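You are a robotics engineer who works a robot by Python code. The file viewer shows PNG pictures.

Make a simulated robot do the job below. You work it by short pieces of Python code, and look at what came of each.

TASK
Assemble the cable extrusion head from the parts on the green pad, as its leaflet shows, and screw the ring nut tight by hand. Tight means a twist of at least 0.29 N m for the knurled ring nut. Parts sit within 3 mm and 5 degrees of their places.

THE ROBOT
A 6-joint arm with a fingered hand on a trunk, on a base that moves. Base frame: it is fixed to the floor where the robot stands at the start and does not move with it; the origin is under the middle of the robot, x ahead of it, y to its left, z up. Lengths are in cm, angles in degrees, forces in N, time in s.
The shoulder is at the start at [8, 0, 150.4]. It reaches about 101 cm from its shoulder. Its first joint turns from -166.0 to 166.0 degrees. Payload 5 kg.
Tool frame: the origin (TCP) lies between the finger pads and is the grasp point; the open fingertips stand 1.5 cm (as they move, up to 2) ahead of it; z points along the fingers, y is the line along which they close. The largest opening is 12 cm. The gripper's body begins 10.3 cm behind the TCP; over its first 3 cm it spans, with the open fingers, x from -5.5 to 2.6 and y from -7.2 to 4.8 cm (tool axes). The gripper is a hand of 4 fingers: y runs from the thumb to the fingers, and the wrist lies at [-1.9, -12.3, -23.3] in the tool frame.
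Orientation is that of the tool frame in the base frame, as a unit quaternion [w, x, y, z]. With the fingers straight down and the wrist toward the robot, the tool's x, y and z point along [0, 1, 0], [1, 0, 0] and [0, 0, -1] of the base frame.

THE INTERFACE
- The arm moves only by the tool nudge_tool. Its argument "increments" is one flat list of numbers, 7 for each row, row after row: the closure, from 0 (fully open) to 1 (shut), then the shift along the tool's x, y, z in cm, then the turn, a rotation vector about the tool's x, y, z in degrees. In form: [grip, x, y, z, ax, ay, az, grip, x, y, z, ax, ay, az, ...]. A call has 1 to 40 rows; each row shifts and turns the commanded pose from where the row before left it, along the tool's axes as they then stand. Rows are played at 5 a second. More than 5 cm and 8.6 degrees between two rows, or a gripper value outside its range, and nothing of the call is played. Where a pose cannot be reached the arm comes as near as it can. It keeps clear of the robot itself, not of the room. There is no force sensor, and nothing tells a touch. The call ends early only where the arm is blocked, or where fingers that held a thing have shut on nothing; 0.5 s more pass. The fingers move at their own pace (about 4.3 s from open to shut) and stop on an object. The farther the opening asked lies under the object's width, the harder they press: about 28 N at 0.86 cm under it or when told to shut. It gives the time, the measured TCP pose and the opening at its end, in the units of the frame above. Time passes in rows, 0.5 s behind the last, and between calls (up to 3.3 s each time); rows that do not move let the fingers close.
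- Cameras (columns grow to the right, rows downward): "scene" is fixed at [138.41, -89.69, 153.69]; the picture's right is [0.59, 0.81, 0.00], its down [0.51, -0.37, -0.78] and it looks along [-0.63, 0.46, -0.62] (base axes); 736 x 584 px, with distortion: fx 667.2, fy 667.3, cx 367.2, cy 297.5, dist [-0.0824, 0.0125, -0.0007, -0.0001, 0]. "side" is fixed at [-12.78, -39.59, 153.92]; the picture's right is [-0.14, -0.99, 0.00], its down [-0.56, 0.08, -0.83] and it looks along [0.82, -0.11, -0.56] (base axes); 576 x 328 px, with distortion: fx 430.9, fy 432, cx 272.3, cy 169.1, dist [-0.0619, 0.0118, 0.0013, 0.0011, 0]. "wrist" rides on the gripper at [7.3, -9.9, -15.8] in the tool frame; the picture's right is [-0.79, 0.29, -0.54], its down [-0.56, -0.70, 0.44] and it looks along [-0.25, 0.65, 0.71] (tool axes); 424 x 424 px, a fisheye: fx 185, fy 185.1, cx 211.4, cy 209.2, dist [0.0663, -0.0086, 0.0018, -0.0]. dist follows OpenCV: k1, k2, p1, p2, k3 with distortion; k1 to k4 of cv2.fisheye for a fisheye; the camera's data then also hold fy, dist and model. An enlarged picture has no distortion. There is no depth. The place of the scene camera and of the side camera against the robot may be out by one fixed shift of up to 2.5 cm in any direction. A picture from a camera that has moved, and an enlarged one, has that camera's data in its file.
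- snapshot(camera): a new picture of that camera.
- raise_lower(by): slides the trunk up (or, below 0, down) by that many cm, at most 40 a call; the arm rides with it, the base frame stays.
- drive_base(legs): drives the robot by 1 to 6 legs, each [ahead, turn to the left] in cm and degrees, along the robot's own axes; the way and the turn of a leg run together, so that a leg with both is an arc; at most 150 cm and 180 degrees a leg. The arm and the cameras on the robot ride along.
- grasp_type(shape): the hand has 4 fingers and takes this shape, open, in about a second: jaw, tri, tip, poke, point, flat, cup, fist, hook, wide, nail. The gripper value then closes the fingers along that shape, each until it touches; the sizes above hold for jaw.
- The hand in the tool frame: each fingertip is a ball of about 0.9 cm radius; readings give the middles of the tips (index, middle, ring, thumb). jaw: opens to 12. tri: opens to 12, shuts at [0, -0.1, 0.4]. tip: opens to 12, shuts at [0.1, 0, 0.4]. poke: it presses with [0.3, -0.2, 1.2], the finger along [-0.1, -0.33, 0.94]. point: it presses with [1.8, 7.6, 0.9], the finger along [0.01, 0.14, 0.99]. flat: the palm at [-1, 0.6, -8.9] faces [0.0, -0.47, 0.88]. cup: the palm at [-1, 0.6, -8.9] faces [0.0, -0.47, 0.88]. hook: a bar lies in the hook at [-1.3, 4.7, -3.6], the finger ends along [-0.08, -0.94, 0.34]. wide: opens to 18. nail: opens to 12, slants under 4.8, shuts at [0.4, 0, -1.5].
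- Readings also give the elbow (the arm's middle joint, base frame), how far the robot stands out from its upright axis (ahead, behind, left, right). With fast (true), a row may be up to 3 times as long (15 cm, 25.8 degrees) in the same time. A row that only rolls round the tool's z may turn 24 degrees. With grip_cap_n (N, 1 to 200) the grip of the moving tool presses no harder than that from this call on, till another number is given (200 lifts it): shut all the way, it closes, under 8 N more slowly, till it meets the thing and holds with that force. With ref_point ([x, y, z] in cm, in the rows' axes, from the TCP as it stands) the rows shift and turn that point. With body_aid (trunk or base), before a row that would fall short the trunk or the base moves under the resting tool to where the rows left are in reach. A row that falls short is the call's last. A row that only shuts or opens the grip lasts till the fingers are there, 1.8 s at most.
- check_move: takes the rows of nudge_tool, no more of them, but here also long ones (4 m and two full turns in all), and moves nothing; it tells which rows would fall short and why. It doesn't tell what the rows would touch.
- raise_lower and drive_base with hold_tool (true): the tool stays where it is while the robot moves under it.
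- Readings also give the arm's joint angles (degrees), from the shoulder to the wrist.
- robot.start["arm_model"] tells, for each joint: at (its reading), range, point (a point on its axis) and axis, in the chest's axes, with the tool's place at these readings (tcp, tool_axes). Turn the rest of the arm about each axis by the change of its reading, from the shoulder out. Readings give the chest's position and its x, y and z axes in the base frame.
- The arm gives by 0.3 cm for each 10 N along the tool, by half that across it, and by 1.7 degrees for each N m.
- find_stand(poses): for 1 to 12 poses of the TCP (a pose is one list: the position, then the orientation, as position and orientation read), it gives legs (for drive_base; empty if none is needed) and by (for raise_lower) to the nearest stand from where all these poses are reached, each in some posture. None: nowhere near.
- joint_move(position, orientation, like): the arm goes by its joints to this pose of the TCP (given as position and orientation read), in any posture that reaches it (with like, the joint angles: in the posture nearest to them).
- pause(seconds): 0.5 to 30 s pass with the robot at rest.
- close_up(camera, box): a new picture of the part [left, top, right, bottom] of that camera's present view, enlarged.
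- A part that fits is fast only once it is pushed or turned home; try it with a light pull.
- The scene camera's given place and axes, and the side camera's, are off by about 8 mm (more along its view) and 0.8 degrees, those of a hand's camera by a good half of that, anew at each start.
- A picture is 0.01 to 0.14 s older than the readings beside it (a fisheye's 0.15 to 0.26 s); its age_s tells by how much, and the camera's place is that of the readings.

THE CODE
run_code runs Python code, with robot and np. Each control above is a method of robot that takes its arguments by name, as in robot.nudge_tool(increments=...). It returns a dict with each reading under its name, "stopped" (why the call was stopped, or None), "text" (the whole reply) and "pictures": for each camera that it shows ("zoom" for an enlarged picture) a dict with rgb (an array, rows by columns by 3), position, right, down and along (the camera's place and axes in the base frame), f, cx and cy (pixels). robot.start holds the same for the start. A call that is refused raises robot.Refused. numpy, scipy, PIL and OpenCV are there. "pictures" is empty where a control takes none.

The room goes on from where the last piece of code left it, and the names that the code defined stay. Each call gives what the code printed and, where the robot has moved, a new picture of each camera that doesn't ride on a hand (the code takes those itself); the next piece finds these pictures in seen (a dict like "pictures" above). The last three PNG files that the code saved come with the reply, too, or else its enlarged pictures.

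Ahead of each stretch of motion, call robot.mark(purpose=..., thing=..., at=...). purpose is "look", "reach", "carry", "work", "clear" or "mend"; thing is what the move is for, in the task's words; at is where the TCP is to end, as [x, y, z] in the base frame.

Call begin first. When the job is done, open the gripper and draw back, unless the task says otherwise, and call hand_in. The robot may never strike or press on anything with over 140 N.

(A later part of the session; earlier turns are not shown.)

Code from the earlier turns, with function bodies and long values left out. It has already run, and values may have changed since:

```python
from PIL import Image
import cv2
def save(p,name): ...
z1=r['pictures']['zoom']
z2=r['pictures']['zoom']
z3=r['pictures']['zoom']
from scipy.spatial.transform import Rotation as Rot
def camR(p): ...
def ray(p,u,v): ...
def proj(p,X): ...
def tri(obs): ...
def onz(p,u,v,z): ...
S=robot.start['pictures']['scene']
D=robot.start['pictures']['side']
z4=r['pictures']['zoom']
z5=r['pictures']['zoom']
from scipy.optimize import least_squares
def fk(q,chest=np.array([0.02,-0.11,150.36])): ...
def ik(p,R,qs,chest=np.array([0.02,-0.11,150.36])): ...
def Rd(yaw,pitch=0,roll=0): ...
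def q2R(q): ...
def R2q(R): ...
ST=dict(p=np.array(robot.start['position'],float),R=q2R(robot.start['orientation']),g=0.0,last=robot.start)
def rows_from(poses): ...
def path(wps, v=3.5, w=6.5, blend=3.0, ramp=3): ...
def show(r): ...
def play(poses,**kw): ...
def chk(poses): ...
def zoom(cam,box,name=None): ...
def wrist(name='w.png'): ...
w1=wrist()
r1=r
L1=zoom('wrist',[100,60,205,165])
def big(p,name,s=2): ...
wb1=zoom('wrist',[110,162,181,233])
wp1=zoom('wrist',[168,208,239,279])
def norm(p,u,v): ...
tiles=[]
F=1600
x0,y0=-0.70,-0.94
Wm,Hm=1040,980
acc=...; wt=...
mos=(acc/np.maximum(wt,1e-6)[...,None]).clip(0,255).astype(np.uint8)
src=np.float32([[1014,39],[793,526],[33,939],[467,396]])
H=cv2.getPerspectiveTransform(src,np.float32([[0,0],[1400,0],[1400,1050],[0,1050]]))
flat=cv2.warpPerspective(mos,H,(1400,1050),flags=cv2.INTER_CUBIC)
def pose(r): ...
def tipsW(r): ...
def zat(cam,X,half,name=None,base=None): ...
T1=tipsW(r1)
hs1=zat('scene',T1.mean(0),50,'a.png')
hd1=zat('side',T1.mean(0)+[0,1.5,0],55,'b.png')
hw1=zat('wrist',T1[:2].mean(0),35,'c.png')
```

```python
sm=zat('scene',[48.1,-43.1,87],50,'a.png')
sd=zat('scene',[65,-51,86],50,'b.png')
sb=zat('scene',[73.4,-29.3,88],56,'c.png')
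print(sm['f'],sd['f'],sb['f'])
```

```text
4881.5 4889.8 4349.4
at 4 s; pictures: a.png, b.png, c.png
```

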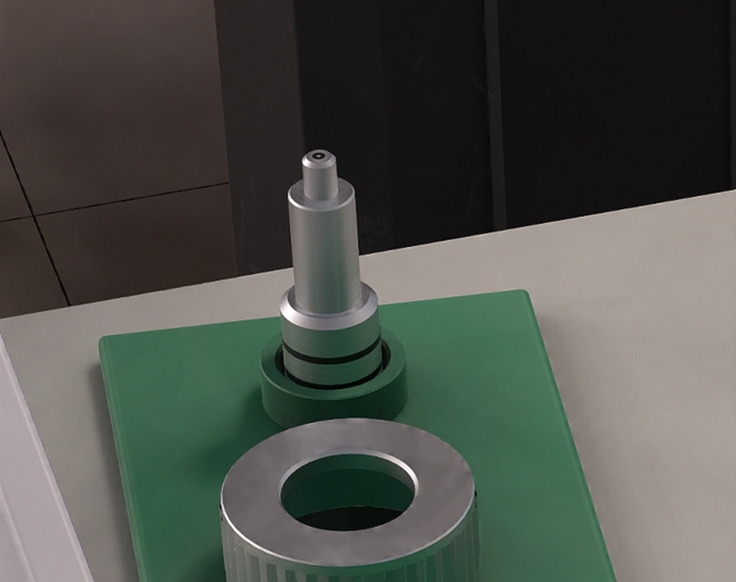

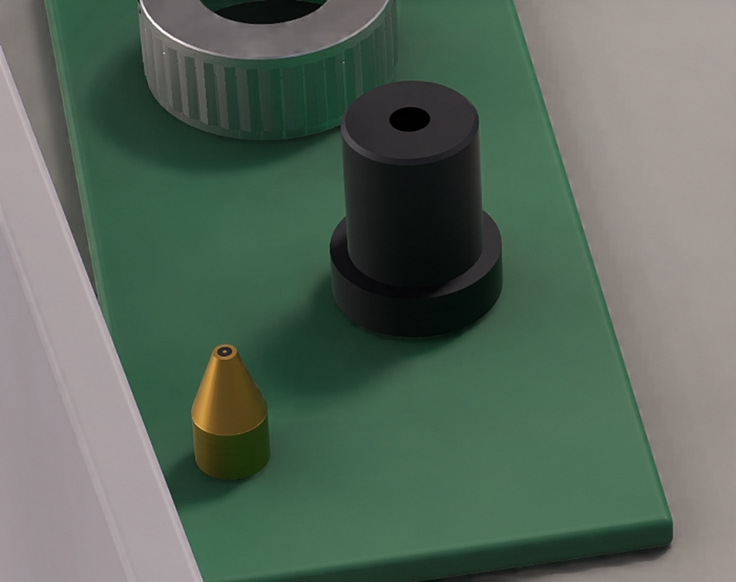

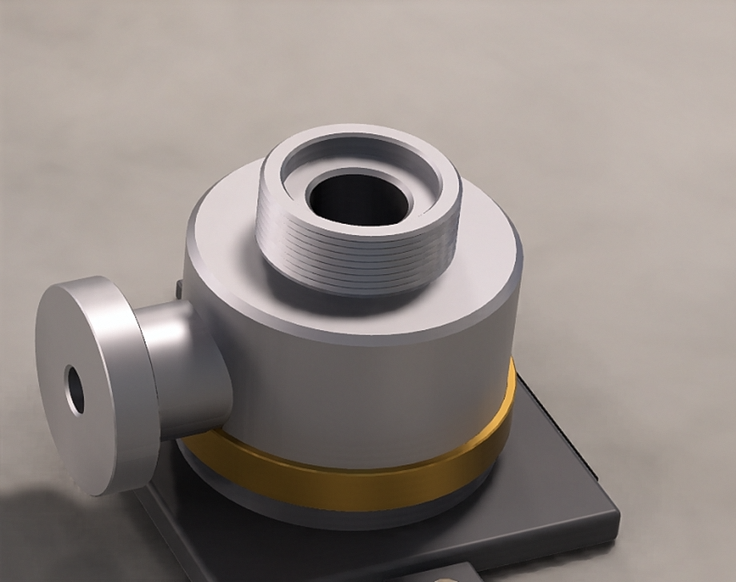

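```python
dm=zat('side',[49,-44,87],60,'a.png')
dd=zat('side',[66,-51,86],48,'b.png')
db=zat('side',[72,-28.5,87],56,'c.png')
print(dm['f'],dd['f'],db['f'])
```

```text
2046.9 2555.4 2188.5
at 4 s; pictures: a.png, b.png, c.png
```

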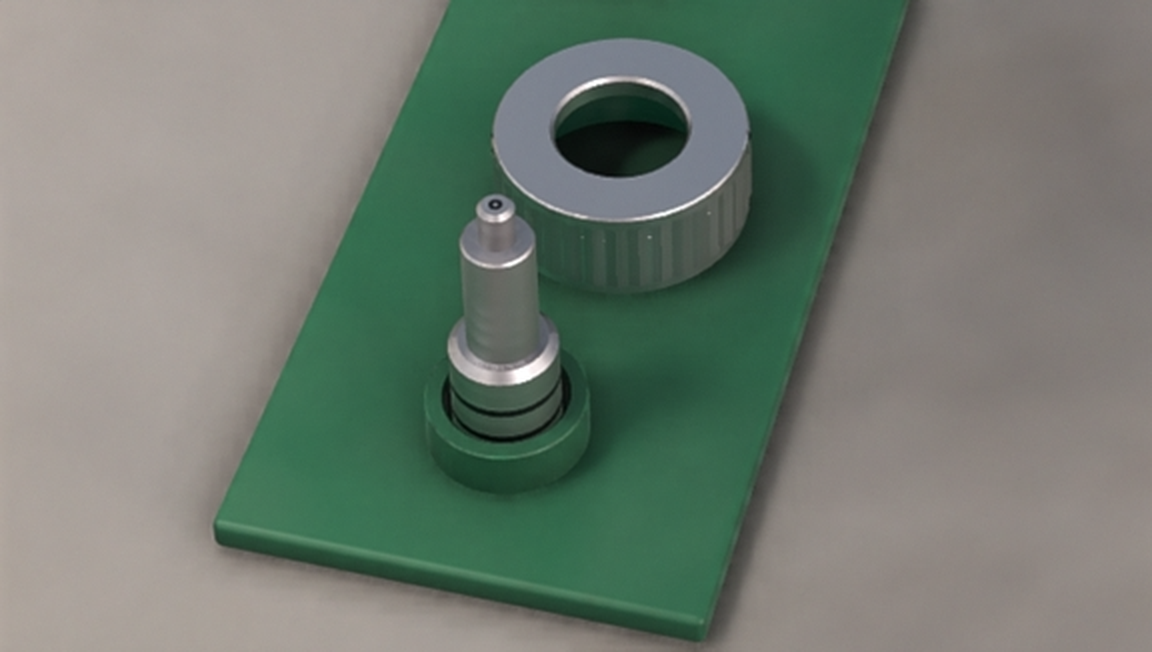

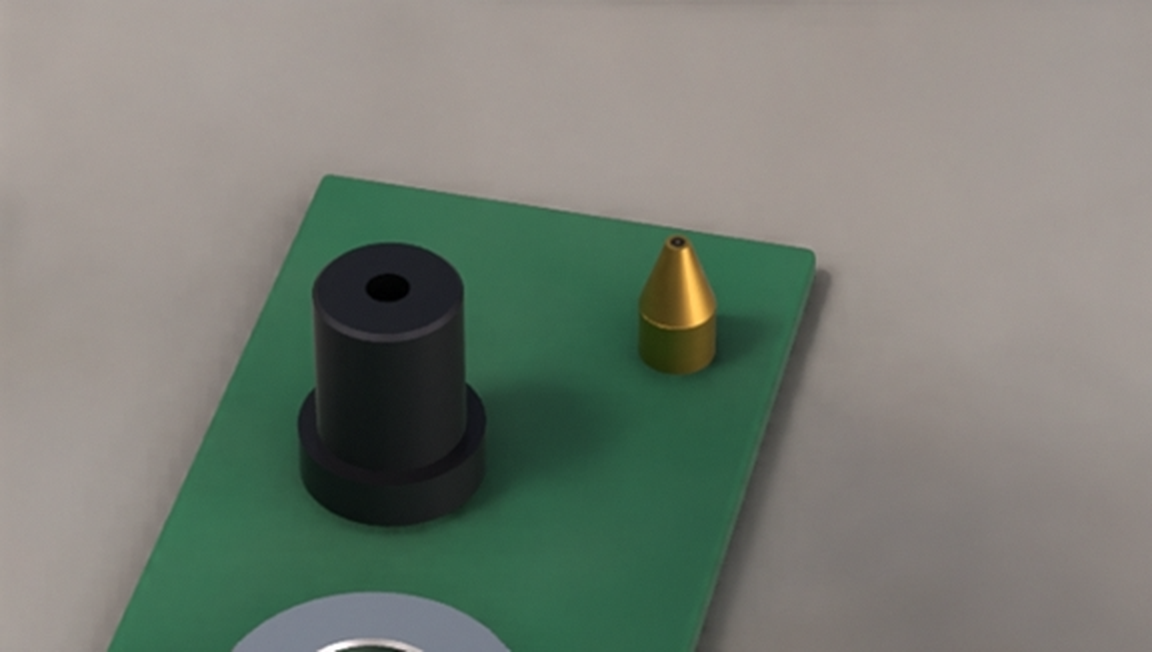

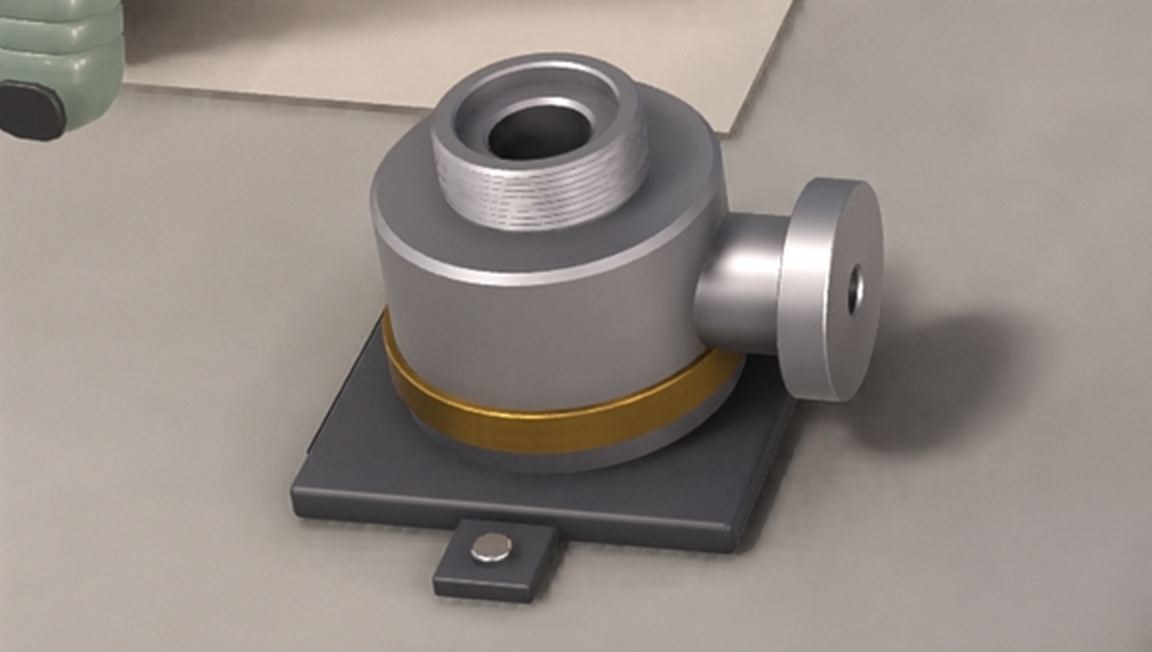

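```python
for z in (z1,z2,z5,S): z['cam']='scene'
for z in (z3,z4,D): z['cam']='side'
for z in (L1,wb1,wp1,w1): z['cam']='wrist'
CAL={'scene':np.zeros(6),'side':np.zeros(6),'wrist':np.zeros(6)}
def cor(z,c=None):
    c=CAL[z['cam']] if c is None else c
    R=camR(z);R2=R@Rot.from_rotvec(np.radians(c[3:])).as_matrix()
    o=dict(z);o['position']=np.array(z['position'])+R@c[:3];o['right'],o['down'],o['along']=R2.T;return o
def h(z,u,v,s=2): return (z,(u+.5)/s-.5,(v+.5)/s-.5)
FE={ # name: (sigma cm, obs)
'mand':(.015,[(sm,318,156),h(dm,495.5,204.5)]),
'tip':(.015,[(sd,224.7,351.7),h(dd,677.5,242),h(wp1,633,234)]),
'die':(.015,[(sd,409.5,119),h(dd,387.5,287.5),h(wp1,501.5,284)]),
'nut':(.04,[(sm,347.5,491),h(dm,622,126),h(wp1,452,653)]),
'body':(.04,[(sb,361,179),h(db,536,110),h(wb1,517,322)]),
'screw':(.02,[h(db,491,545),h(wb1,347,686)]),
'flange':(.03,[(sb,74,390),h(db,856,290)]),
'pA':(.06,[(sm,526,290),h(dm,215,520)]),
'pB':(.06,[(sm,100,337),h(dm,706,622)]),
'pC':(.06,[(sd,671,520),h(dd,325,175),h(wp1,358,36)]),
'pE':(.06,[h(dd,815,251),h(wp1,648,194)]),
'stand':(.06,[h(db,728,134),h(wb1,554,219),(z2,477,563)]),
'ltn':(.2,[h(L1,655,497),(z5,383,32)]),
'ltf':(.2,[h(L1,782,207),(z5,696,338),(D,210.5,47.5)]),
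'tcorner':(.2,[(z5,345,46),(D,39.5,289),h(w1,43,528)]),
}
KN=[] # known world points: (X, obs, sigma)
for X,o in zip(T1,[(hs1,395.5,310),(hs1,291,327),(hs1,190,306)]): KN.append((X,o,.12))
for X,o in zip(T1,[h(hd1,681,170),h(hd1,790,196),h(hd1,893,196),h(hd1,225,588)]): KN.append((X,o,.12))
for X,o in zip(T1,[h(hw1,317,390),h(hw1,457,494),h(hw1,612,575)]): KN.append((X,o,.12))
def res1(z,u,v,X,c):
    zc=cor(z,c);return (proj(zc,X)[0]-[u,v])/z['f']*np.linalg.norm(X-zc['position'])
def tric(obs): return tri([(cor(z),u,v) for z,u,v in obs])
def BA(verbose=True):
    names=list(FE);cams=list(CAL)
    x0=np.r_[np.concatenate([CAL[c] for c in cams]),np.concatenate([tric(FE[n][1])[0] for n in names])]
    def f(x,pr=False):
        C={c:x[6*i:6*i+6] for i,c in enumerate(cams)};P=dict(zip(names,x[18:].reshape(-1,3)));r=[]
        for n in names:
            e=[res1(z,u,v,P[n],C[z['cam']]) for z,u,v in FE[n][1]];r+=[a/FE[n][0] for a in e]
            if pr: print(n,P[n].round(2),np.round(e,2).tolist())
        for X,(z,u,v),s in KN:
            e=res1(z,u,v,X,C[z['cam']]);r.append(e/s)
            if pr: print('kn',z['cam'],e.round(2))
        zz=np.array([P[k][2] for k in('pA','pB','pC','pE')]);r.append((zz-zz.mean())/.05)
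        for c in cams: r.append(C[c]/(np.array([1.3,1.3,1.5,.6,.6,.6]) if c!='wrist' else np.array([.3,.3,.45,.35,.35,.35])))
        return np.concatenate(r)
    s=least_squares(f,x0)
    for i,c in enumerate(cams): CAL[c]=s.x[6*i:6*i+6]
    if verbose: f(s.x,True)
    cov=np.linalg.inv(s.jac.T@s.jac);print(CAL,'cost',s.cost,'sd',np.sqrt(np.diag(cov))[18:33])
    return dict(zip(names,s.x[18:].reshape(-1,3)))
PW=BA()
```

```text
mand [ 49.11 -42.13  90.09] [[-0.0, 0.0], [-0.0, -0.0]]
tip [ 67.14 -53.08  86.09] [[0.0, 0.0], [0.0, -0.0], [0.0, 0.0]]
die [ 64.51 -46.88  87.85] [[-0.0, 0.0], [0.0, -0.0], [-0.0, 0.0]]
nut [ 55.65 -45.45  85.55] [[0.0, 0.01], [0.0, -0.03], [-0.0, 0.03]]
body [ 74.28 -28.07  91.07] [[0.01, -0.01], [-0.0, 0.03], [0.02, -0.02]]
screw [ 67.83 -26.31  83.34] [[-0.0, 0.0], [0.01, -0.0]]
flange [ 72.31 -35.15  86.39] [[-0.0, 0.0], [-0.0, -0.0]]
pA [ 47.66 -35.74  83.12] [[0.01, -0.0], [0.01, 0.0]]
pB [ 43.49 -45.69  83.12] [[-0.03, 0.01], [-0.03, -0.01]]
pC [ 74.01 -46.54  83.12] [[-0.01, -0.0], [-0.02, 0.04], [0.03, -0.03]]
pE [ 69.97 -56.51  83.12] [[-0.01, 0.01], [0.02, -0.01]]
stand [ 84.3  -31.72  82.67] [[0.03, 0.02], [-0.02, -0.02], [-0.0, -0.01]]
ltn [ 85.62 -27.86 108.54] [[-0.04, -0.07], [-0.1, 0.04]]
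ltf [125.15 -39.04 108.19] [[-0.34, -0.0], [-0.21, 0.07], [0.2, -0.38]]
tcorner [54.04  1.14 82.06] [[0.03, 0.09], [-0.01, -0.13], [-0.03, 0.14]]
kn scene [0.08 0.04]
kn scene [-0.05 -0.07]
kn scene [-0.03 -0.12]
kn side [-0.1 -0. ]
kn side [0.06 0.06]
kn side [ 0.03 -0.03]
kn side [0.09 0.02]
kn wrist [-0.11 -0.07]
kn wrist [-0.04  0.03]
kn wrist [0.04 0.  ]
{'scene': array([ 0.46,  0.34,  2.01,  0.01,  0.86, -0.84]), 'side': array([-0.61,  1.11,  1.56,  0.16,  0.28,  0.44]), 'wrist': array([ 0.13, -0.12, -1.05,  0.12,  0.41, -0.65])} cost 20.27082688518442 sd [0.1  0.13 0.17 0.16 0.19 0.21 0.13 0.15 0.19 0.12 0.15 0.21 0.16 0.13 0.17]
at 4 s; pictures: none, as the robot has not moved
```

```python
def circ(c,r,n=90,ax=None):
    t=np.linspace(0,2*np.pi,n,endpoint=False);C=np.c_[r*np.cos(t),r*np.sin(t),0*t]
    if ax is not None: C=Rot.align_vectors([ax],[[0,0,1]])[0].apply(C)
    return np.array(c)+C
def over(z,cs,s=2,crop=None,pts=()):
    im=np.array(Image.fromarray(z['rgb']).resize((z['rgb'].shape[1]*s,z['rgb'].shape[0]*s),Image.LANCZOS))
    for c in cs:
        for u,v in (proj(cor(z),circ(c[0],c[1],48,c[2] if len(c)>2 else None))+.5)*s-.5:
            cv2.circle(im,(int(round(u)),int(round(v))),1,(255,0,0),-1)
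    for X in pts:
        u,v=(proj(cor(z),X)[0]+.5)*s-.5;cv2.drawMarker(im,(int(round(u)),int(round(v))),(255,255,0),cv2.MARKER_CROSS,12,1)
    return im if crop is None else im[crop[1]*s:crop[3]*s,crop[0]*s:crop[2]*s]
def prof(top,pr): return [(np.array(top)-[0,0,d],r) for d,r in pr]
PM=[(0.15,.4),(1.15,.8),(4.25,.8),(4.55,1.2),(5.95,1.8),(6.97,1.8)]
PTp=[(0,.25),(1.8,.85),(3.0,.85)]
PD=[(0.1,1.5),(3.75,1.9),(4.75,1.9)]
PN=[(0.05,3.0),(0.1,1.55),(2.45,3.0)]
PB=[(0.1,2.5),(0.1,1.95),(0.8,1.25),(1.8,2.5),(2.1,4.2)]
def hcat(ims,name):
    Hh=max(i.shape[0] for i in ims);Image.fromarray(np.hstack([np.pad(i,((0,Hh-i.shape[0]),(0,0),(0,0))) for i in ims])).save(name)
hcat([over(sm,prof(PW['mand'],PM)+prof(PW['nut'],PN),crop=[200,120,500,582]),over(sd,prof(PW['tip'],PTp)+prof(PW['die'],PD)+prof(PW['nut'],PN),crop=[130,0,520,500])],'a.png')
hcat([over(sb,prof(PW['body'],PB),crop=[160,90,540,380]),over(wb1,prof(PW['body'],PB),s=3,crop=[140,90,350,280])],'b.png')
Image.fromarray(flat[200:560,700:1400]).resize((1400,720),Image.LANCZOS).save('c.png')
```

```text
at 4 s; pictures: a.png, b.png, c.png
```

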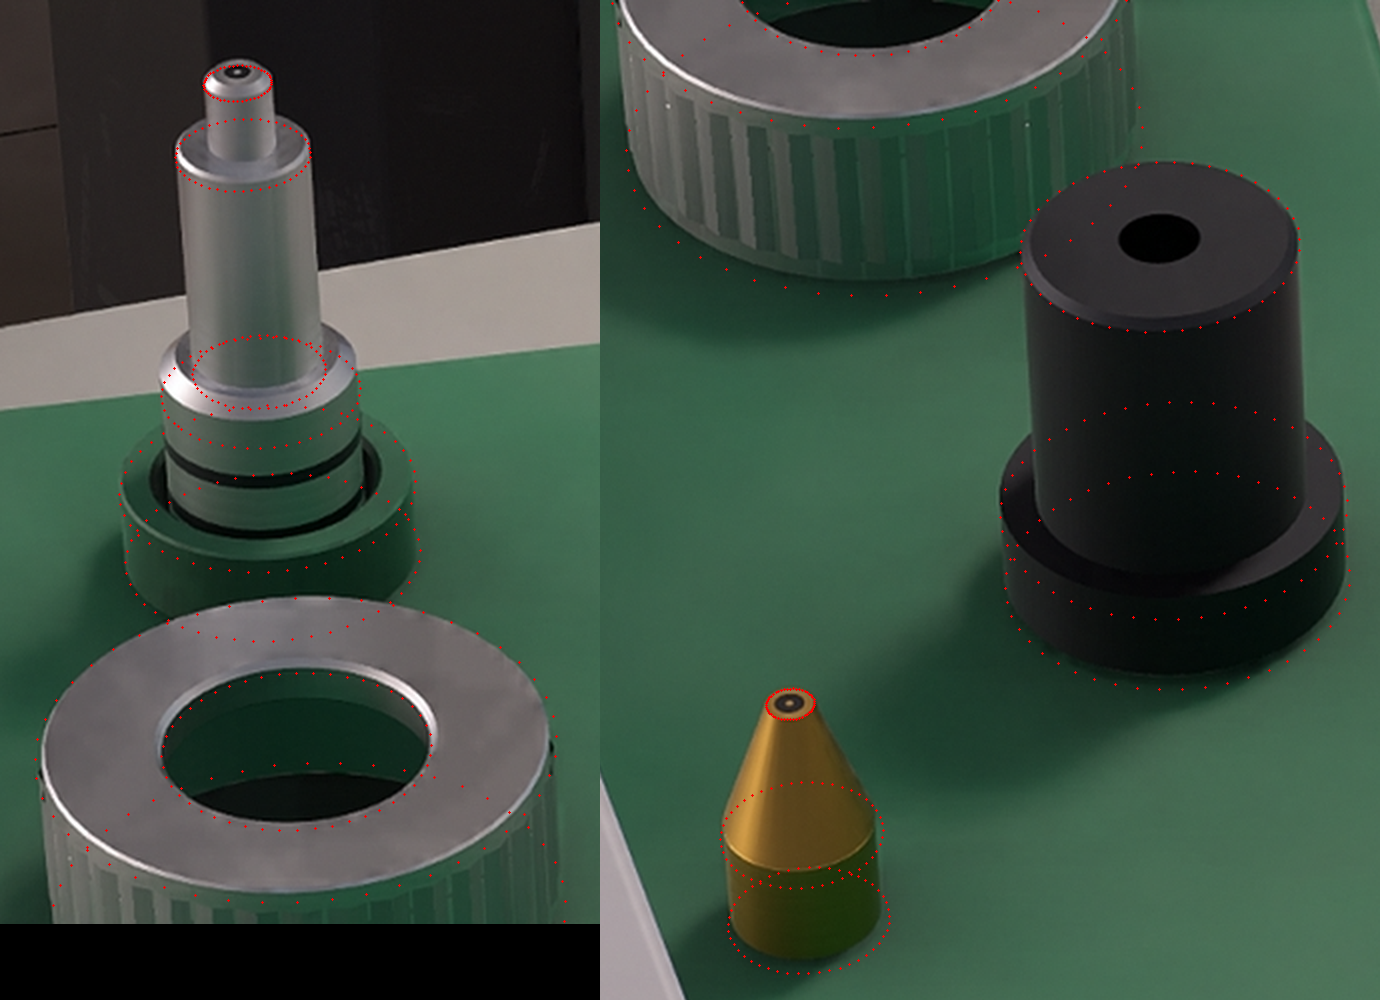

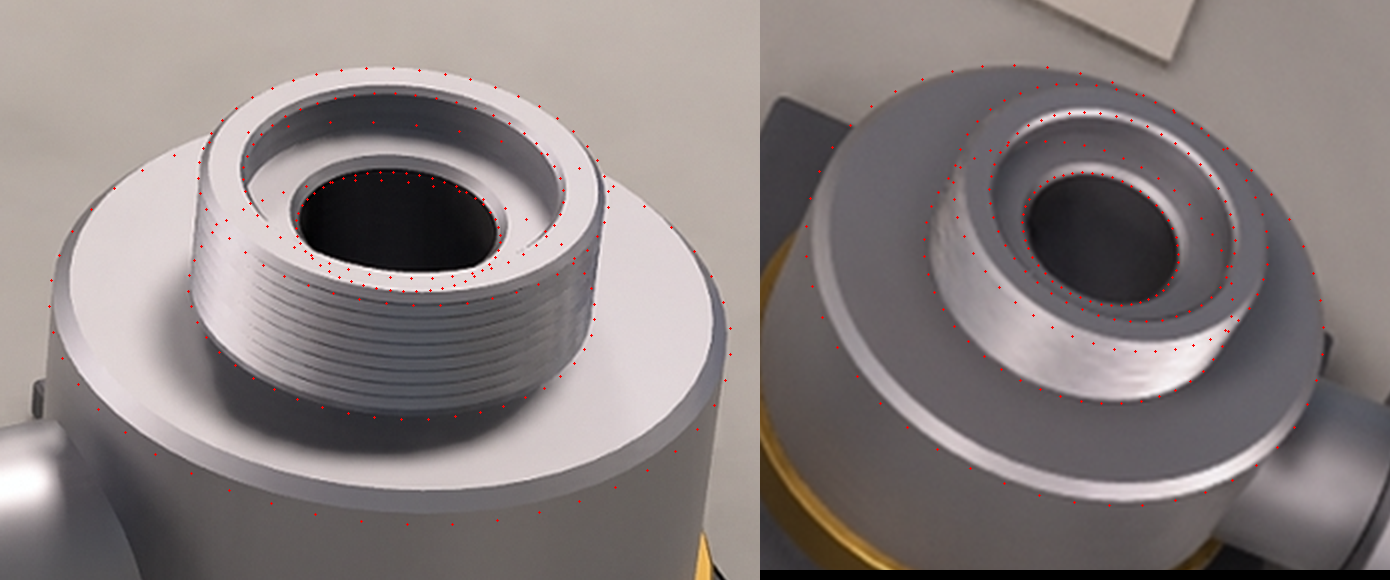

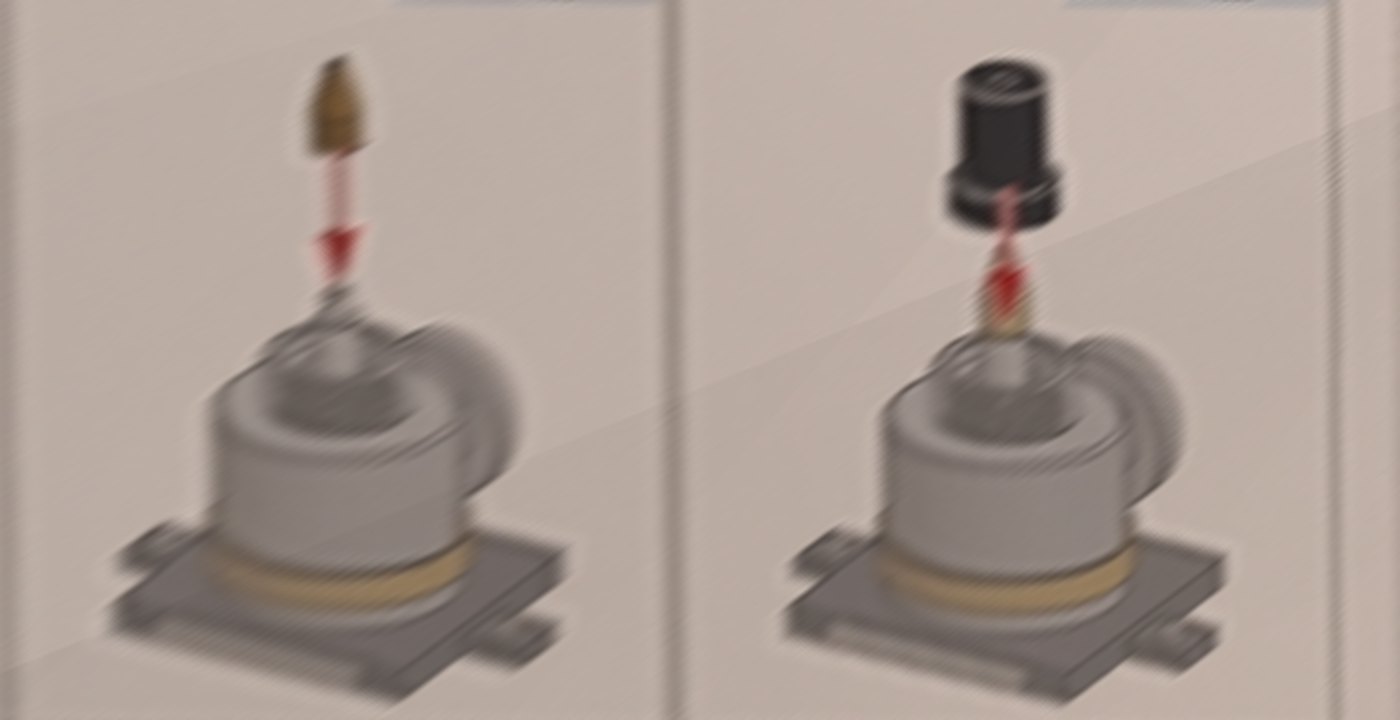

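```python
PM=[(0.15,.41),(1.08,.8),(3.9,.8),(4.15,1.19),(6.7,1.19)]
PTp=[(0,.25),(1.6,.8),(2.8,.8)]
PD=[(0.1,1.49),(3.4,1.87),(4.55,1.87)]
PN=[(0.05,2.95),(0.1,1.55),(2.25,2.95)]
PB=[(0.05,2.45),(0.05,1.95),(0.75,1.22),(1.7,2.45)]
for dz in (-13,-16,-19):
    ch=np.array([0.02,-0.11,150.36+dz]);print(dz)
    for nm,p,yaw in [('mand',(49.1,-42.1,89),-55),('mandup',(49.1,-42.1,96),-55),('tip',(67.1,-53.1,84.6),-50),('die',(64.5,-46.9,87),-55),('nut',(55.6,-45.4,85),-55),('nut',(55.6,-45.4,85),-110),('bodyup',(74.3,-28,100),-60),('body',(74.3,-28,92),45),('body',(74.3,-28,92),-105),('body',(74.3,-28,92),55),('body',(74.3,-28,92),-120)]:
        q,e=ik(np.array(p),Rd(yaw),[35,35,0,70,0,-70,-(yaw+25)],ch);print('  ',nm,yaw,q.round(0),round(e,2),fk(q,ch)[2][3].round(0))
```

```text
-13
   mand -55 [ 46.  16.   0. 103.  -6. -82.   8.] 0.0 [ 18. -11.  99.]
   mandup -55 [ 46.  20.   0. 110.  -6. -93.   7.] 0.0 [ 20. -13. 101.]
   tip -50 [ 42.  49.   0.  38.  -6. -51.  10.] 0.0 [ 33. -22. 113.]
   die -55 [ 38.  36.   0.  67. -11. -67.  18.] 0.0 [ 29. -17. 107.]
   nut -55 [ 43.  23.   0.  84.  -8. -72.  12.] 0.0 [ 22. -14. 102.]
   nut -110 [ 34.  34.   0.  67. -36. -91.  73.] 0.0 [ 30. -14. 106.]
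   bodyup -60 [ 17.  42.   0.  79. -24. -91.  36.] 0.0 [ 37.  -9. 110.]
   body 45 [ 33.  56.   0.  36.  36. -84. -79.] 0.0 [ 38. -20. 118.]
   body -105 [ 13.  54.   0.  41. -37. -95.  89.] 0.0 [ 42.  -8. 116.]
   body 55 [ 33.  68.   0.  12.  38. -80. -95.] 0.38 [ 41. -21. 125.]
   body -120 [ 13.  68.   0.  12. -35. -91. 110.] 0.59 [ 46.  -9. 125.]
-16
   mand -55 [ 46.  17.   0. 106.  -6. -87.   8.] 0.0 [ 19. -11.  97.]
   mandup -55 [ 46.  23.   0. 112.  -6. -98.   7.] 0.0 [ 22. -14.  98.]
   tip -50 [ 42.  48.   0.  45.  -6. -56.  10.] 0.0 [ 32. -22. 110.]
   die -55 [ 38.  37.   0.  70. -10. -72.  17.] 0.0 [ 29. -17. 104.]
   nut -55 [ 43.  24.   0.  88.  -7. -76.  11.] 0.0 [ 23. -14.  99.]
   nut -110 [ 34.  34.   0.  71. -36. -94.  70.] 0.0 [ 30. -15. 103.]
   bodyup -60 [ 17.  44.   0.  80. -24. -95.  34.] 0.0 [ 37.  -9. 108.]
   body 45 [ 33.  56.   0.  41.  36. -89. -76.] 0.0 [ 38. -20. 115.]
   body -105 [ 13.  54.   0.  46. -37. -99.  86.] 0.0 [ 42.  -8. 114.]
   body 55 [ 33.  65.   0.  23.  37. -87. -90.] 0.0 [ 40. -21. 121.]
   body -120 [ 13.  68.   0.  16. -35. -95. 107.] 0.0 [ 46.  -9. 123.]
-19
   mand -55 [ 46.  19.   0. 109.  -6. -92.   7.] 0.0 [ 20. -12.  94.]
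   mandup -55 [  46.   25.    0.  113.   -6. -102.    6.] 0.0 [ 23. -15.  96.]
   tip -50 [ 42.  48.   0.  50.  -5. -62.   9.] 0.0 [ 32. -22. 107.]
   die -55 [ 38.  38.   0.  74. -10. -76.  16.] 0.0 [ 30. -17. 102.]
   nut -55 [ 43.  26.   0.  91.  -7. -81.  11.] 0.0 [ 24. -15.  96.]
   nut -110 [ 34.  35.   0.  75. -36. -98.  67.] 0.0 [ 30. -15. 100.]
   bodyup -60 [ 17.  46.   0.  82. -24. -98.  33.] 0.0 [ 38. -10. 106.]
   body 45 [ 33.  56.   0.  45.  36. -92. -73.] 0.0 [ 38. -20. 112.]
   body -105 [  13.   55.    0.   49.  -38. -102.   83.] 0.0 [ 43.  -8. 111.]
   body 55 [ 33.  63.   0.  31.  37. -92. -86.] 0.0 [ 40. -21. 117.]
   body -120 [  13.   65.    0.   28.  -36. -102.  102.] 0.0 [ 45.  -9. 117.]
at 4 s; pictures: none, as the robot has not moved
```

```python
robot.mark(purpose='reach',thing='steel mandrel',at=[49.3,-42.0,88.8])
r=robot.grasp_type(shape='tri');show(r)
r=robot.raise_lower(by=-15);ST['p']=ST['p']+[0,0,-15];show(r);r2=r
w2=wrist();w2['cam']='wrist'
T2=tipsW(r2)
hs2=zat('scene',T2.mean(0),50,'a.png');hd2=zat('side',T2.mean(0)+[0,1.5,0],60,'b.png')
for z,s in((hs2,1),(hd2,2)): print(proj(cor(z),T2)*s,z['f'])
```

```text
t 4.8 pos [51.97, -28.08, 112.97] err [-0.03 -0.08 -0.03] rot err [-0.1  -0.06  0.16] w 11.86 stopped None
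  q [36.1, 16.7, 0.0, 123.8, 3.7, -103.6, -3.8] tips [[1.04, 6.77, 0.34], [-1.14, 6.89, 0.46], [-3.3, -0.85, -6.42], [-0.05, -6.95, 0.21]] chest [0.02, -0.09, 150.36]
t 7.1 pos [51.95, -27.95, 98.02] err [-0.05  0.05  0.02] rot err [-0.1  -0.06  0.16] w 11.86 stopped None
  q [36.0, 16.8, 0.0, 123.8, 3.7, -103.6, -3.8] tips [[1.04, 6.77, 0.34], [-1.14, 6.89, 0.46], [-3.29, -0.78, -6.51], [-0.05, -6.95, 0.21]] chest [0.0, -0.02, 135.31]
[[392.08 431.76]
 [296.93 441.97]
 [178.32  12.23]
 [295.44 158.65]] 4869.0
[[717.36 180.75]
 [809.33 205.37]
 [655.57 182.1 ]
 [374.56 615.61]] 2034.4
at 7 s; pictures: scene, side, w.png, a.png, b.png
```

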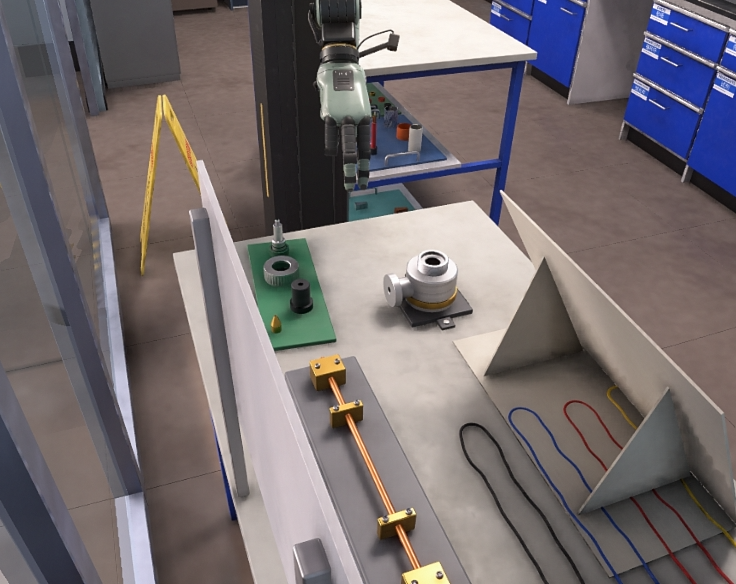

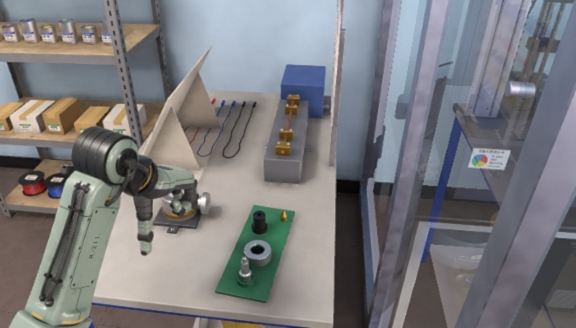

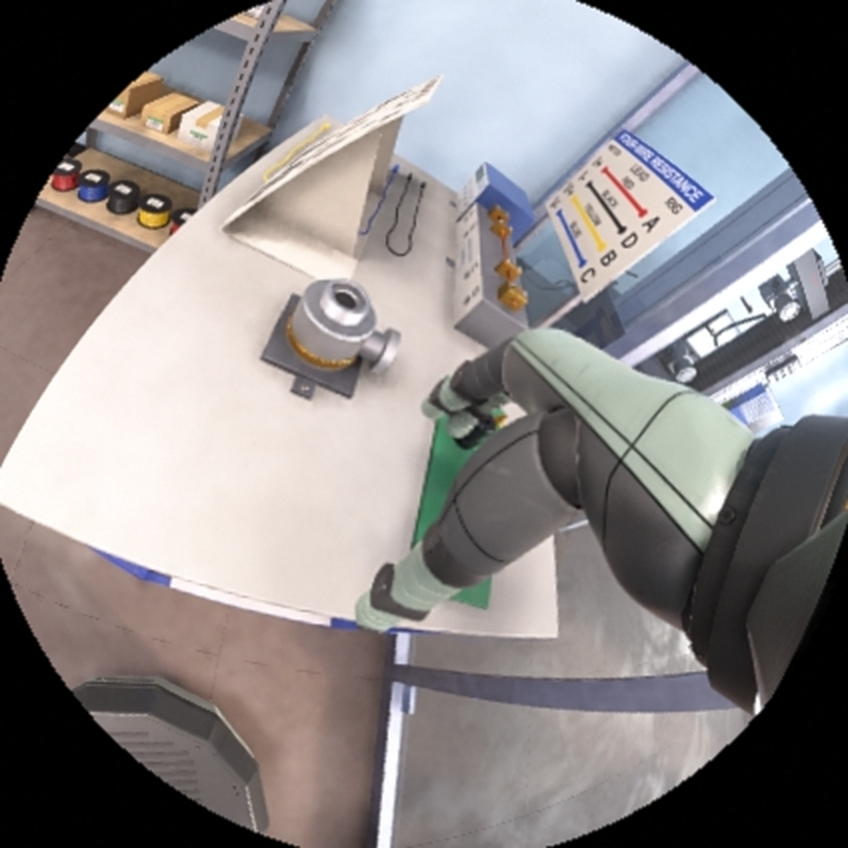

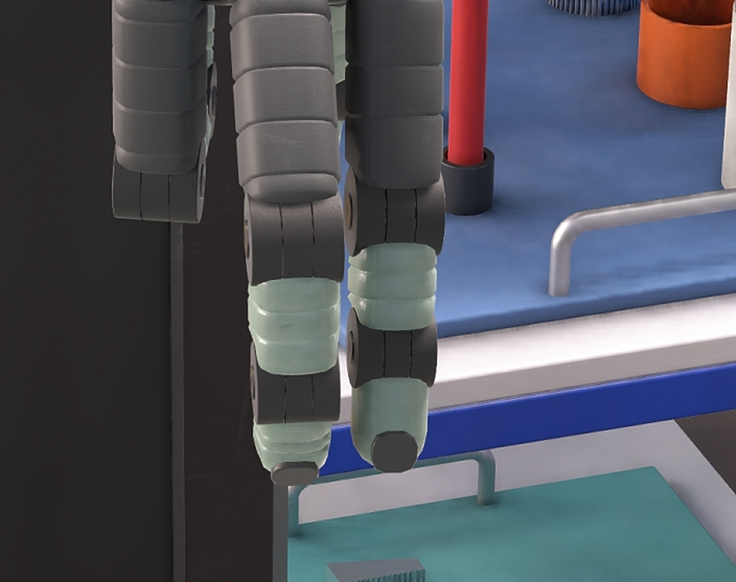

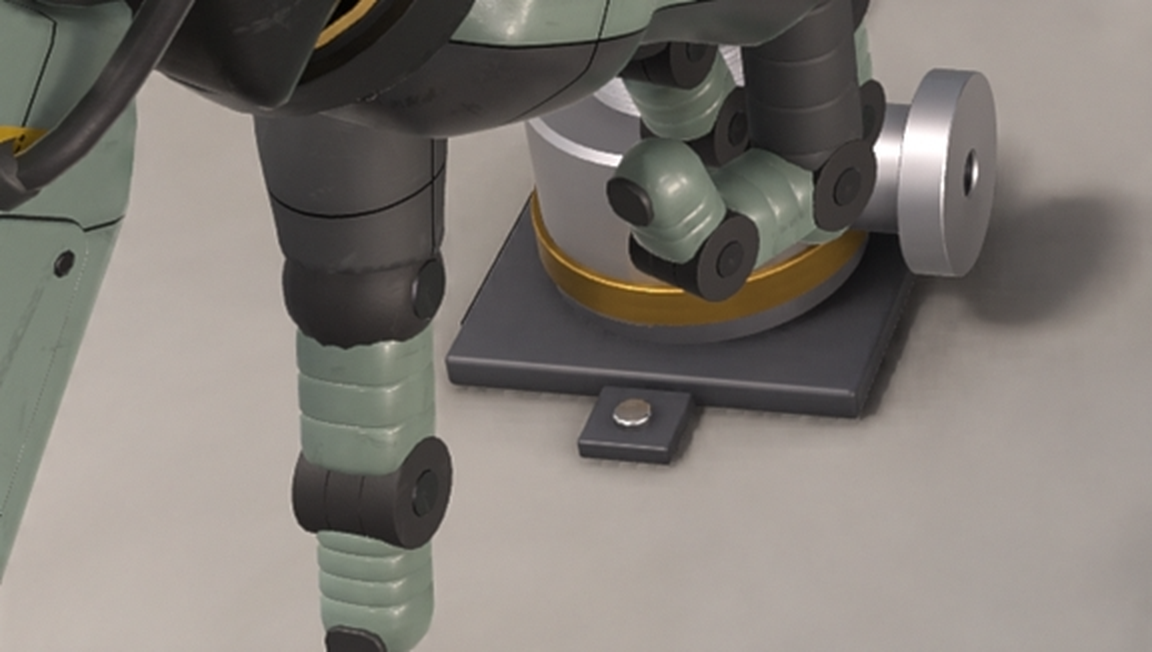

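```python
wb2=zat('wrist',[73,-28.3,86.5],38,'c.png',base=w2)
KN+= [(T2[0],(hs2,391,432),.12),(T2[1],(hs2,294,445),.12),(T2[3],h(hd2,375,612),.12)]
def gw(wd): return 1-wd/12
ps=path([((49.1,-42.1,92.6),Rd(-65),gw(4.2))],v=2.5)
r=play(ps);r3=r
w3=wrist(None);w3['cam']='wrist'
T3=tipsW(r3)
c=[49.1,-42.1,89.5]
hs3=zat('scene',c,50,base=cor(S));hd3=zat('side',c,48,base=cor(D));hw3=zat('wrist',np.array(c)+[0,0,1.5],42,base=cor(w3))
tp=list(T3[[0,1,3]])
hcat([over(hs3,prof(PW['mand'],PM),1,pts=tp),over(hw3,prof(PW['mand'],PM),2,pts=tp)],'a.png');hcat([over(hd3,prof(PW['mand'],PM),2,pts=tp)],'b.png')
```

```text
t 11.0 pos [49.12, -42.13, 92.5] err [ 0.02 -0.03 -0.1 ] rot err [0.   0.   0.04] w 4.12 stopped None
  q [43.0, 19.6, 0.0, 107.8, -13.0, -92.4, 17.4] tips [[1.08, 2.83, 0.42], [-1.29, 2.91, 0.42], [-3.23, -0.94, -6.54], [-0.05, -2.93, 0.29]] chest [0.01, -0.01, 135.31]
at 11 s; pictures: scene, side, c.png, a.png, b.png
```

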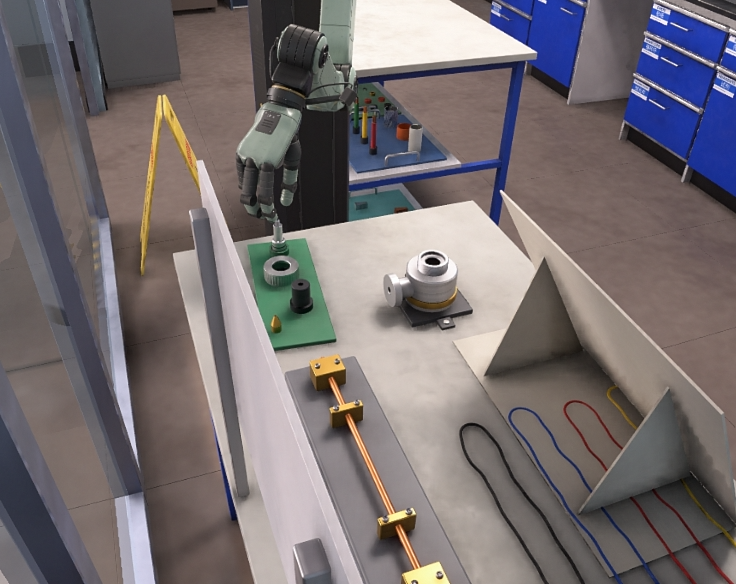

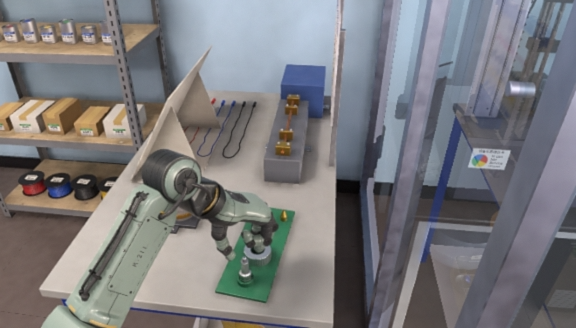

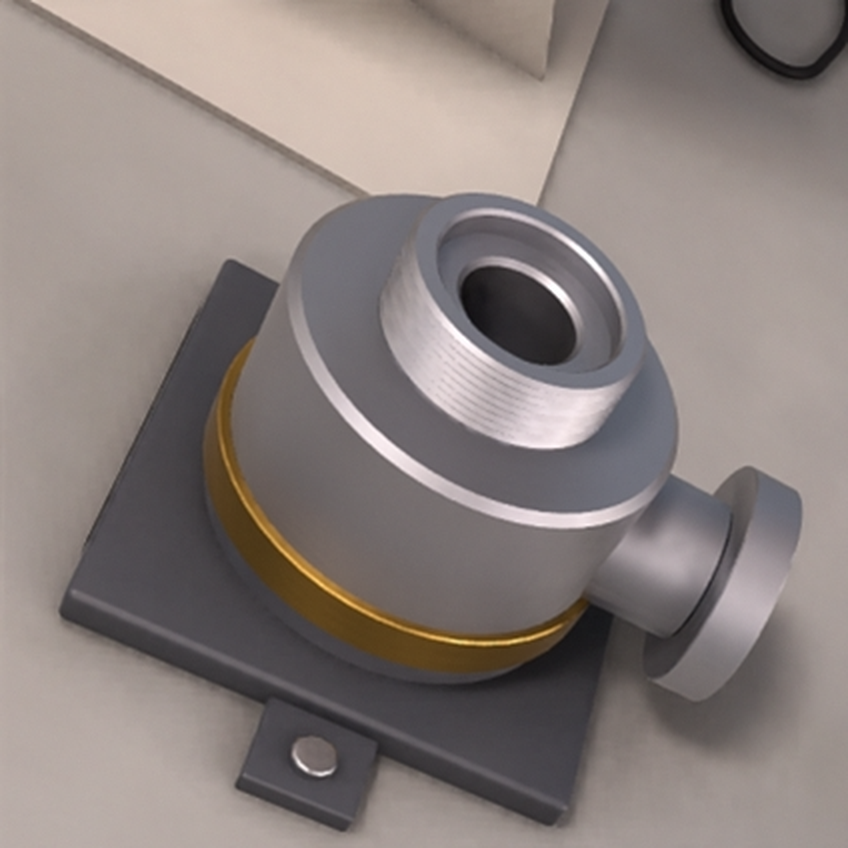

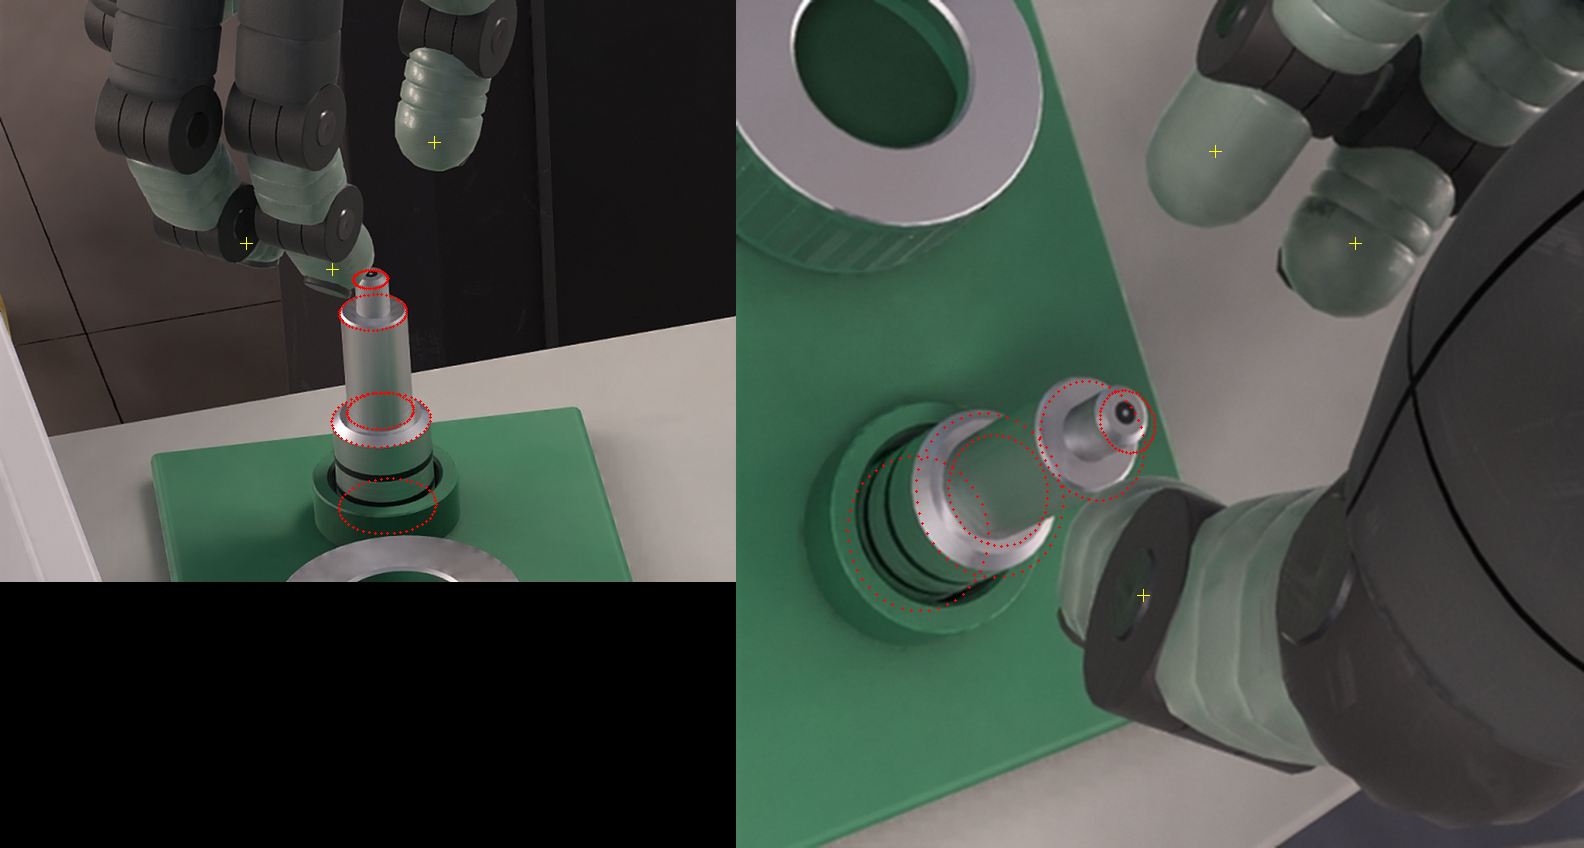

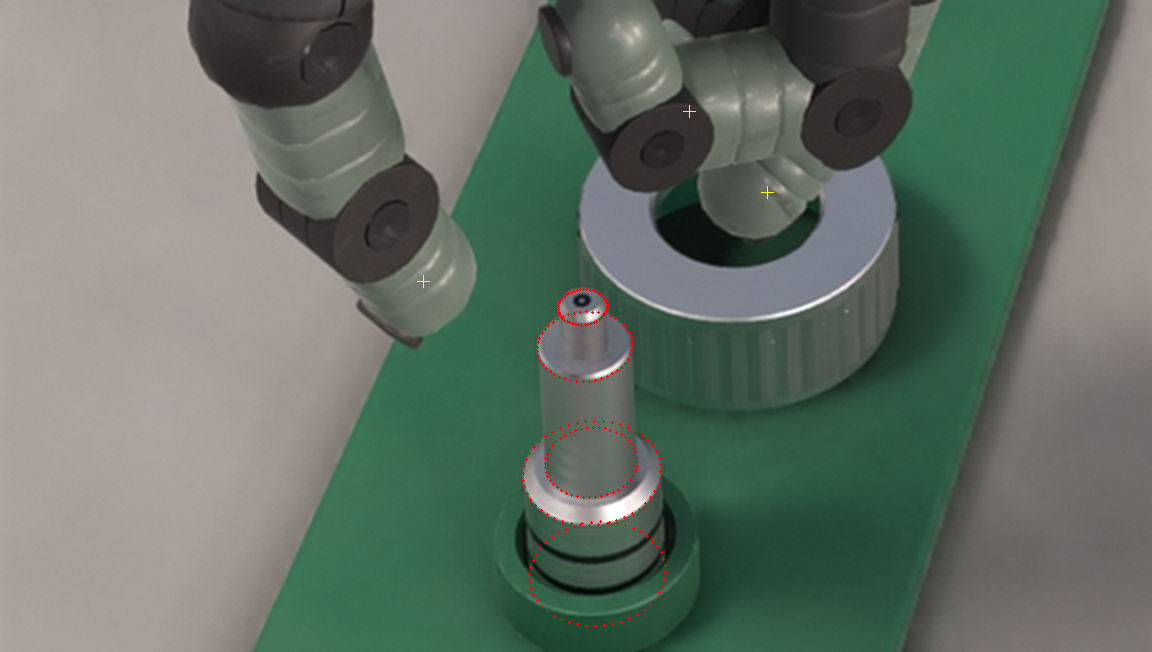

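```python
FE['mand'][1].append(h(hw3,389,412));FE['body'][1].append(h(wb2,531,290));FE['screw'][1].append(h(wb2,315,754))
KN+=[(T3[0],h(hw3,476,160),.15),(T3[1],h(hw3,614,250),.15),(T3[3],(hs3,438,131),.15),(T3[3],h(hd3,421,281),.15),(T3[1],h(hd3,754,188),.15)]
import inspect
def BA(verbose=True):
    names=list(FE);cams=list(CAL)
    x0=np.r_[np.concatenate([CAL[c] for c in cams]),np.concatenate([tric(FE[n][1])[0] for n in names])]
    def f(x,pr=False):
        C={c:x[6*i:6*i+6] for i,c in enumerate(cams)};P=dict(zip(names,x[18:].reshape(-1,3)));r=[]
        for n in names:
            e=[res1(z,u,v,P[n],C[z['cam']]) for z,u,v in FE[n][1]];r+=[a/np.hypot(FE[n][0],.05*(o[0]['cam']=='wrist')) for a,o in zip(e,FE[n][1])]
            if pr: print(n,P[n].round(2),np.round(e,2).tolist())
        for X,(z,u,v),s in KN:
            e=res1(z,u,v,X,C[z['cam']]);r.append(e/s)
            if pr: print('kn',z['cam'],e.round(2),end='; ')
        zz=np.array([P[k][2] for k in('pA','pB','pC','pE')]);r.append((zz-zz.mean())/.05)
        for c in cams: r.append(C[c]/(np.array([1.3,1.3,1.5,.6,.6,.6]) if c!='wrist' else np.array([.3,.3,.6,.4,.4,.4])))
        return np.concatenate(r)
    s=least_squares(f,x0)
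    for i,c in enumerate(cams): CAL[c]=s.x[6*i:6*i+6]
    if verbose: f(s.x,True)
    cov=np.linalg.inv(s.jac.T@s.jac);print('\n',CAL,'cost',s.cost,'sd',np.sqrt(np.diag(cov))[18:33])
    return dict(zip(names,s.x[18:].reshape(-1,3)))
PW=BA()
p,R=pose(r3);print('mandrel top in tool',R.T@(PW['mand']-p))
```

```text
mand [ 49.14 -42.22  89.95] [[0.0, 0.0], [-0.0, -0.0], [0.03, 0.03]]
tip [ 67.31 -53.13  85.92] [[0.0, -0.0], [0.0, -0.0], [-0.0, 0.02]]
die [ 64.63 -46.91  87.69] [[0.0, -0.0], [0.0, -0.0], [-0.02, 0.01]]
nut [ 55.71 -45.52  85.38] [[-0.0, 0.0], [0.0, -0.02], [-0.03, 0.03]]
body [ 74.36 -27.93  90.93] [[0.01, -0.0], [-0.01, 0.03], [0.02, -0.0], [0.04, -0.05]]
screw [ 67.82 -26.19  83.19] [[-0.0, 0.0], [0.03, 0.02], [-0.01, -0.04]]
flange [ 72.41 -35.06  86.22] [[-0.0, 0.0], [-0.0, -0.0]]
pA [ 47.64 -35.79  82.93] [[0.01, -0.0], [0.01, 0.0]]
pB [ 43.5  -45.83  82.93] [[-0.04, 0.01], [-0.04, -0.01]]
pC [ 74.19 -46.52  82.93] [[-0.01, 0.01], [-0.02, 0.03], [0.04, -0.03]]
pE [ 70.17 -56.57  82.93] [[-0.01, 0.01], [0.02, -0.01]]
stand [ 84.46 -31.52  82.47] [[0.01, 0.01], [-0.01, -0.02], [0.0, -0.01]]
ltn [ 85.76 -27.65 108.55] [[-0.03, -0.06], [-0.08, 0.03]]
ltf [125.57 -38.64 108.12] [[-0.34, 0.01], [-0.23, 0.09], [0.14, -0.4]]
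tcorner [53.83  1.39 81.86] [[0.02, 0.07], [-0.04, -0.1], [0.01, 0.1]]
kn scene [0.06 0.06]; kn scene [-0.05 -0.06]; kn scene [-0.03 -0.11]; kn side [-0.08  0.02]; kn side [0.07 0.09]; kn side [ 0.02 -0.  ]; kn side [ 0.1 -0. ]; kn wrist [-0.14 -0.01]; kn wrist [-0.09  0.09]; kn wrist [-0.03  0.06]; kn scene [-0.   -0.08]; kn scene [ 0.05 -0.15]; kn side [-0.   -0.04]; kn wrist [-0.  -0.1]; kn wrist [ 0.01 -0.08]; kn scene [-0.04  0.12]; kn side [-0.06 -0.08]; kn side [0.11 0.01]; 
 {'scene': array([ 0.9 ,  0.42,  1.37, -0.04,  0.68, -1.05]), 'side': array([-0.13,  0.96,  1.17,  0.09,  0.  ,  0.28]), 'wrist': array([ 0.27, -0.12, -1.26,  0.22,  0.17, -0.92])} cost 22.84597034987573 sd [0.05 0.05 0.07 0.11 0.1  0.09 0.09 0.08 0.07 0.08 0.07 0.08 0.11 0.1  0.07]
mandrel top in tool [-0.02  0.09  2.55]
at 11 s; pictures: none, as the robot has not moved
```

```python
def look(c,cs=(),half=(50,48,42),tips=True,wc=None):
    r=ST['last'];w=wrist(None);w['cam']='wrist'
    a=zat('scene',c,half[0],base=cor(S));b=zat('side',c,half[1],base=cor(D));d=zat('wrist',c if wc is None else wc,half[2],base=cor(w))
    draw((a,b,d),cs,tips);return a,b,d
def draw(V,cs=(),tips=True):
    a,b,d=V;tp=list(tipsW(ST['last'])[[0,1,3]]) if tips else []
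    hcat([over(a,cs,2,pts=tp)],'a.png');hcat([over(b,cs,2,pts=tp)],'b.png');hcat([over(d,cs,2,pts=tp)],'c.png')
R=Rd(-65)
pg=np.array([*PW['mand'][:2],88.92])-R@[-0.1,0.21,0]
ps=path([(pg,R,gw(2.8))],v=1.2,ramp=2)
ps+=[(pg,R,1.0),(pg,R,1.0)]
r=play(ps,grip_cap_n=12);r4=r
V4=look([49.1,-42.2,87.5],prof(PW['mand'],PM))
```

```text
t 14.3 pos [49.13, -42.07, 89.01] err [-0.01 -0.08  0.09] rot err [0.   0.   0.04] w 0.83 stopped None
  q [42.9, 17.2, 0.0, 104.6, -13.1, -86.9, 18.7] tips [[1.23, 1.09, 0.56], [-1.2, 0.96, 0.36], [-3.36, -0.74, -7.21], [0.0, -1.53, 0.28]] chest [0.02, -0.03, 135.31]
at 14 s; pictures: scene, side, a.png, b.png, c.png
```

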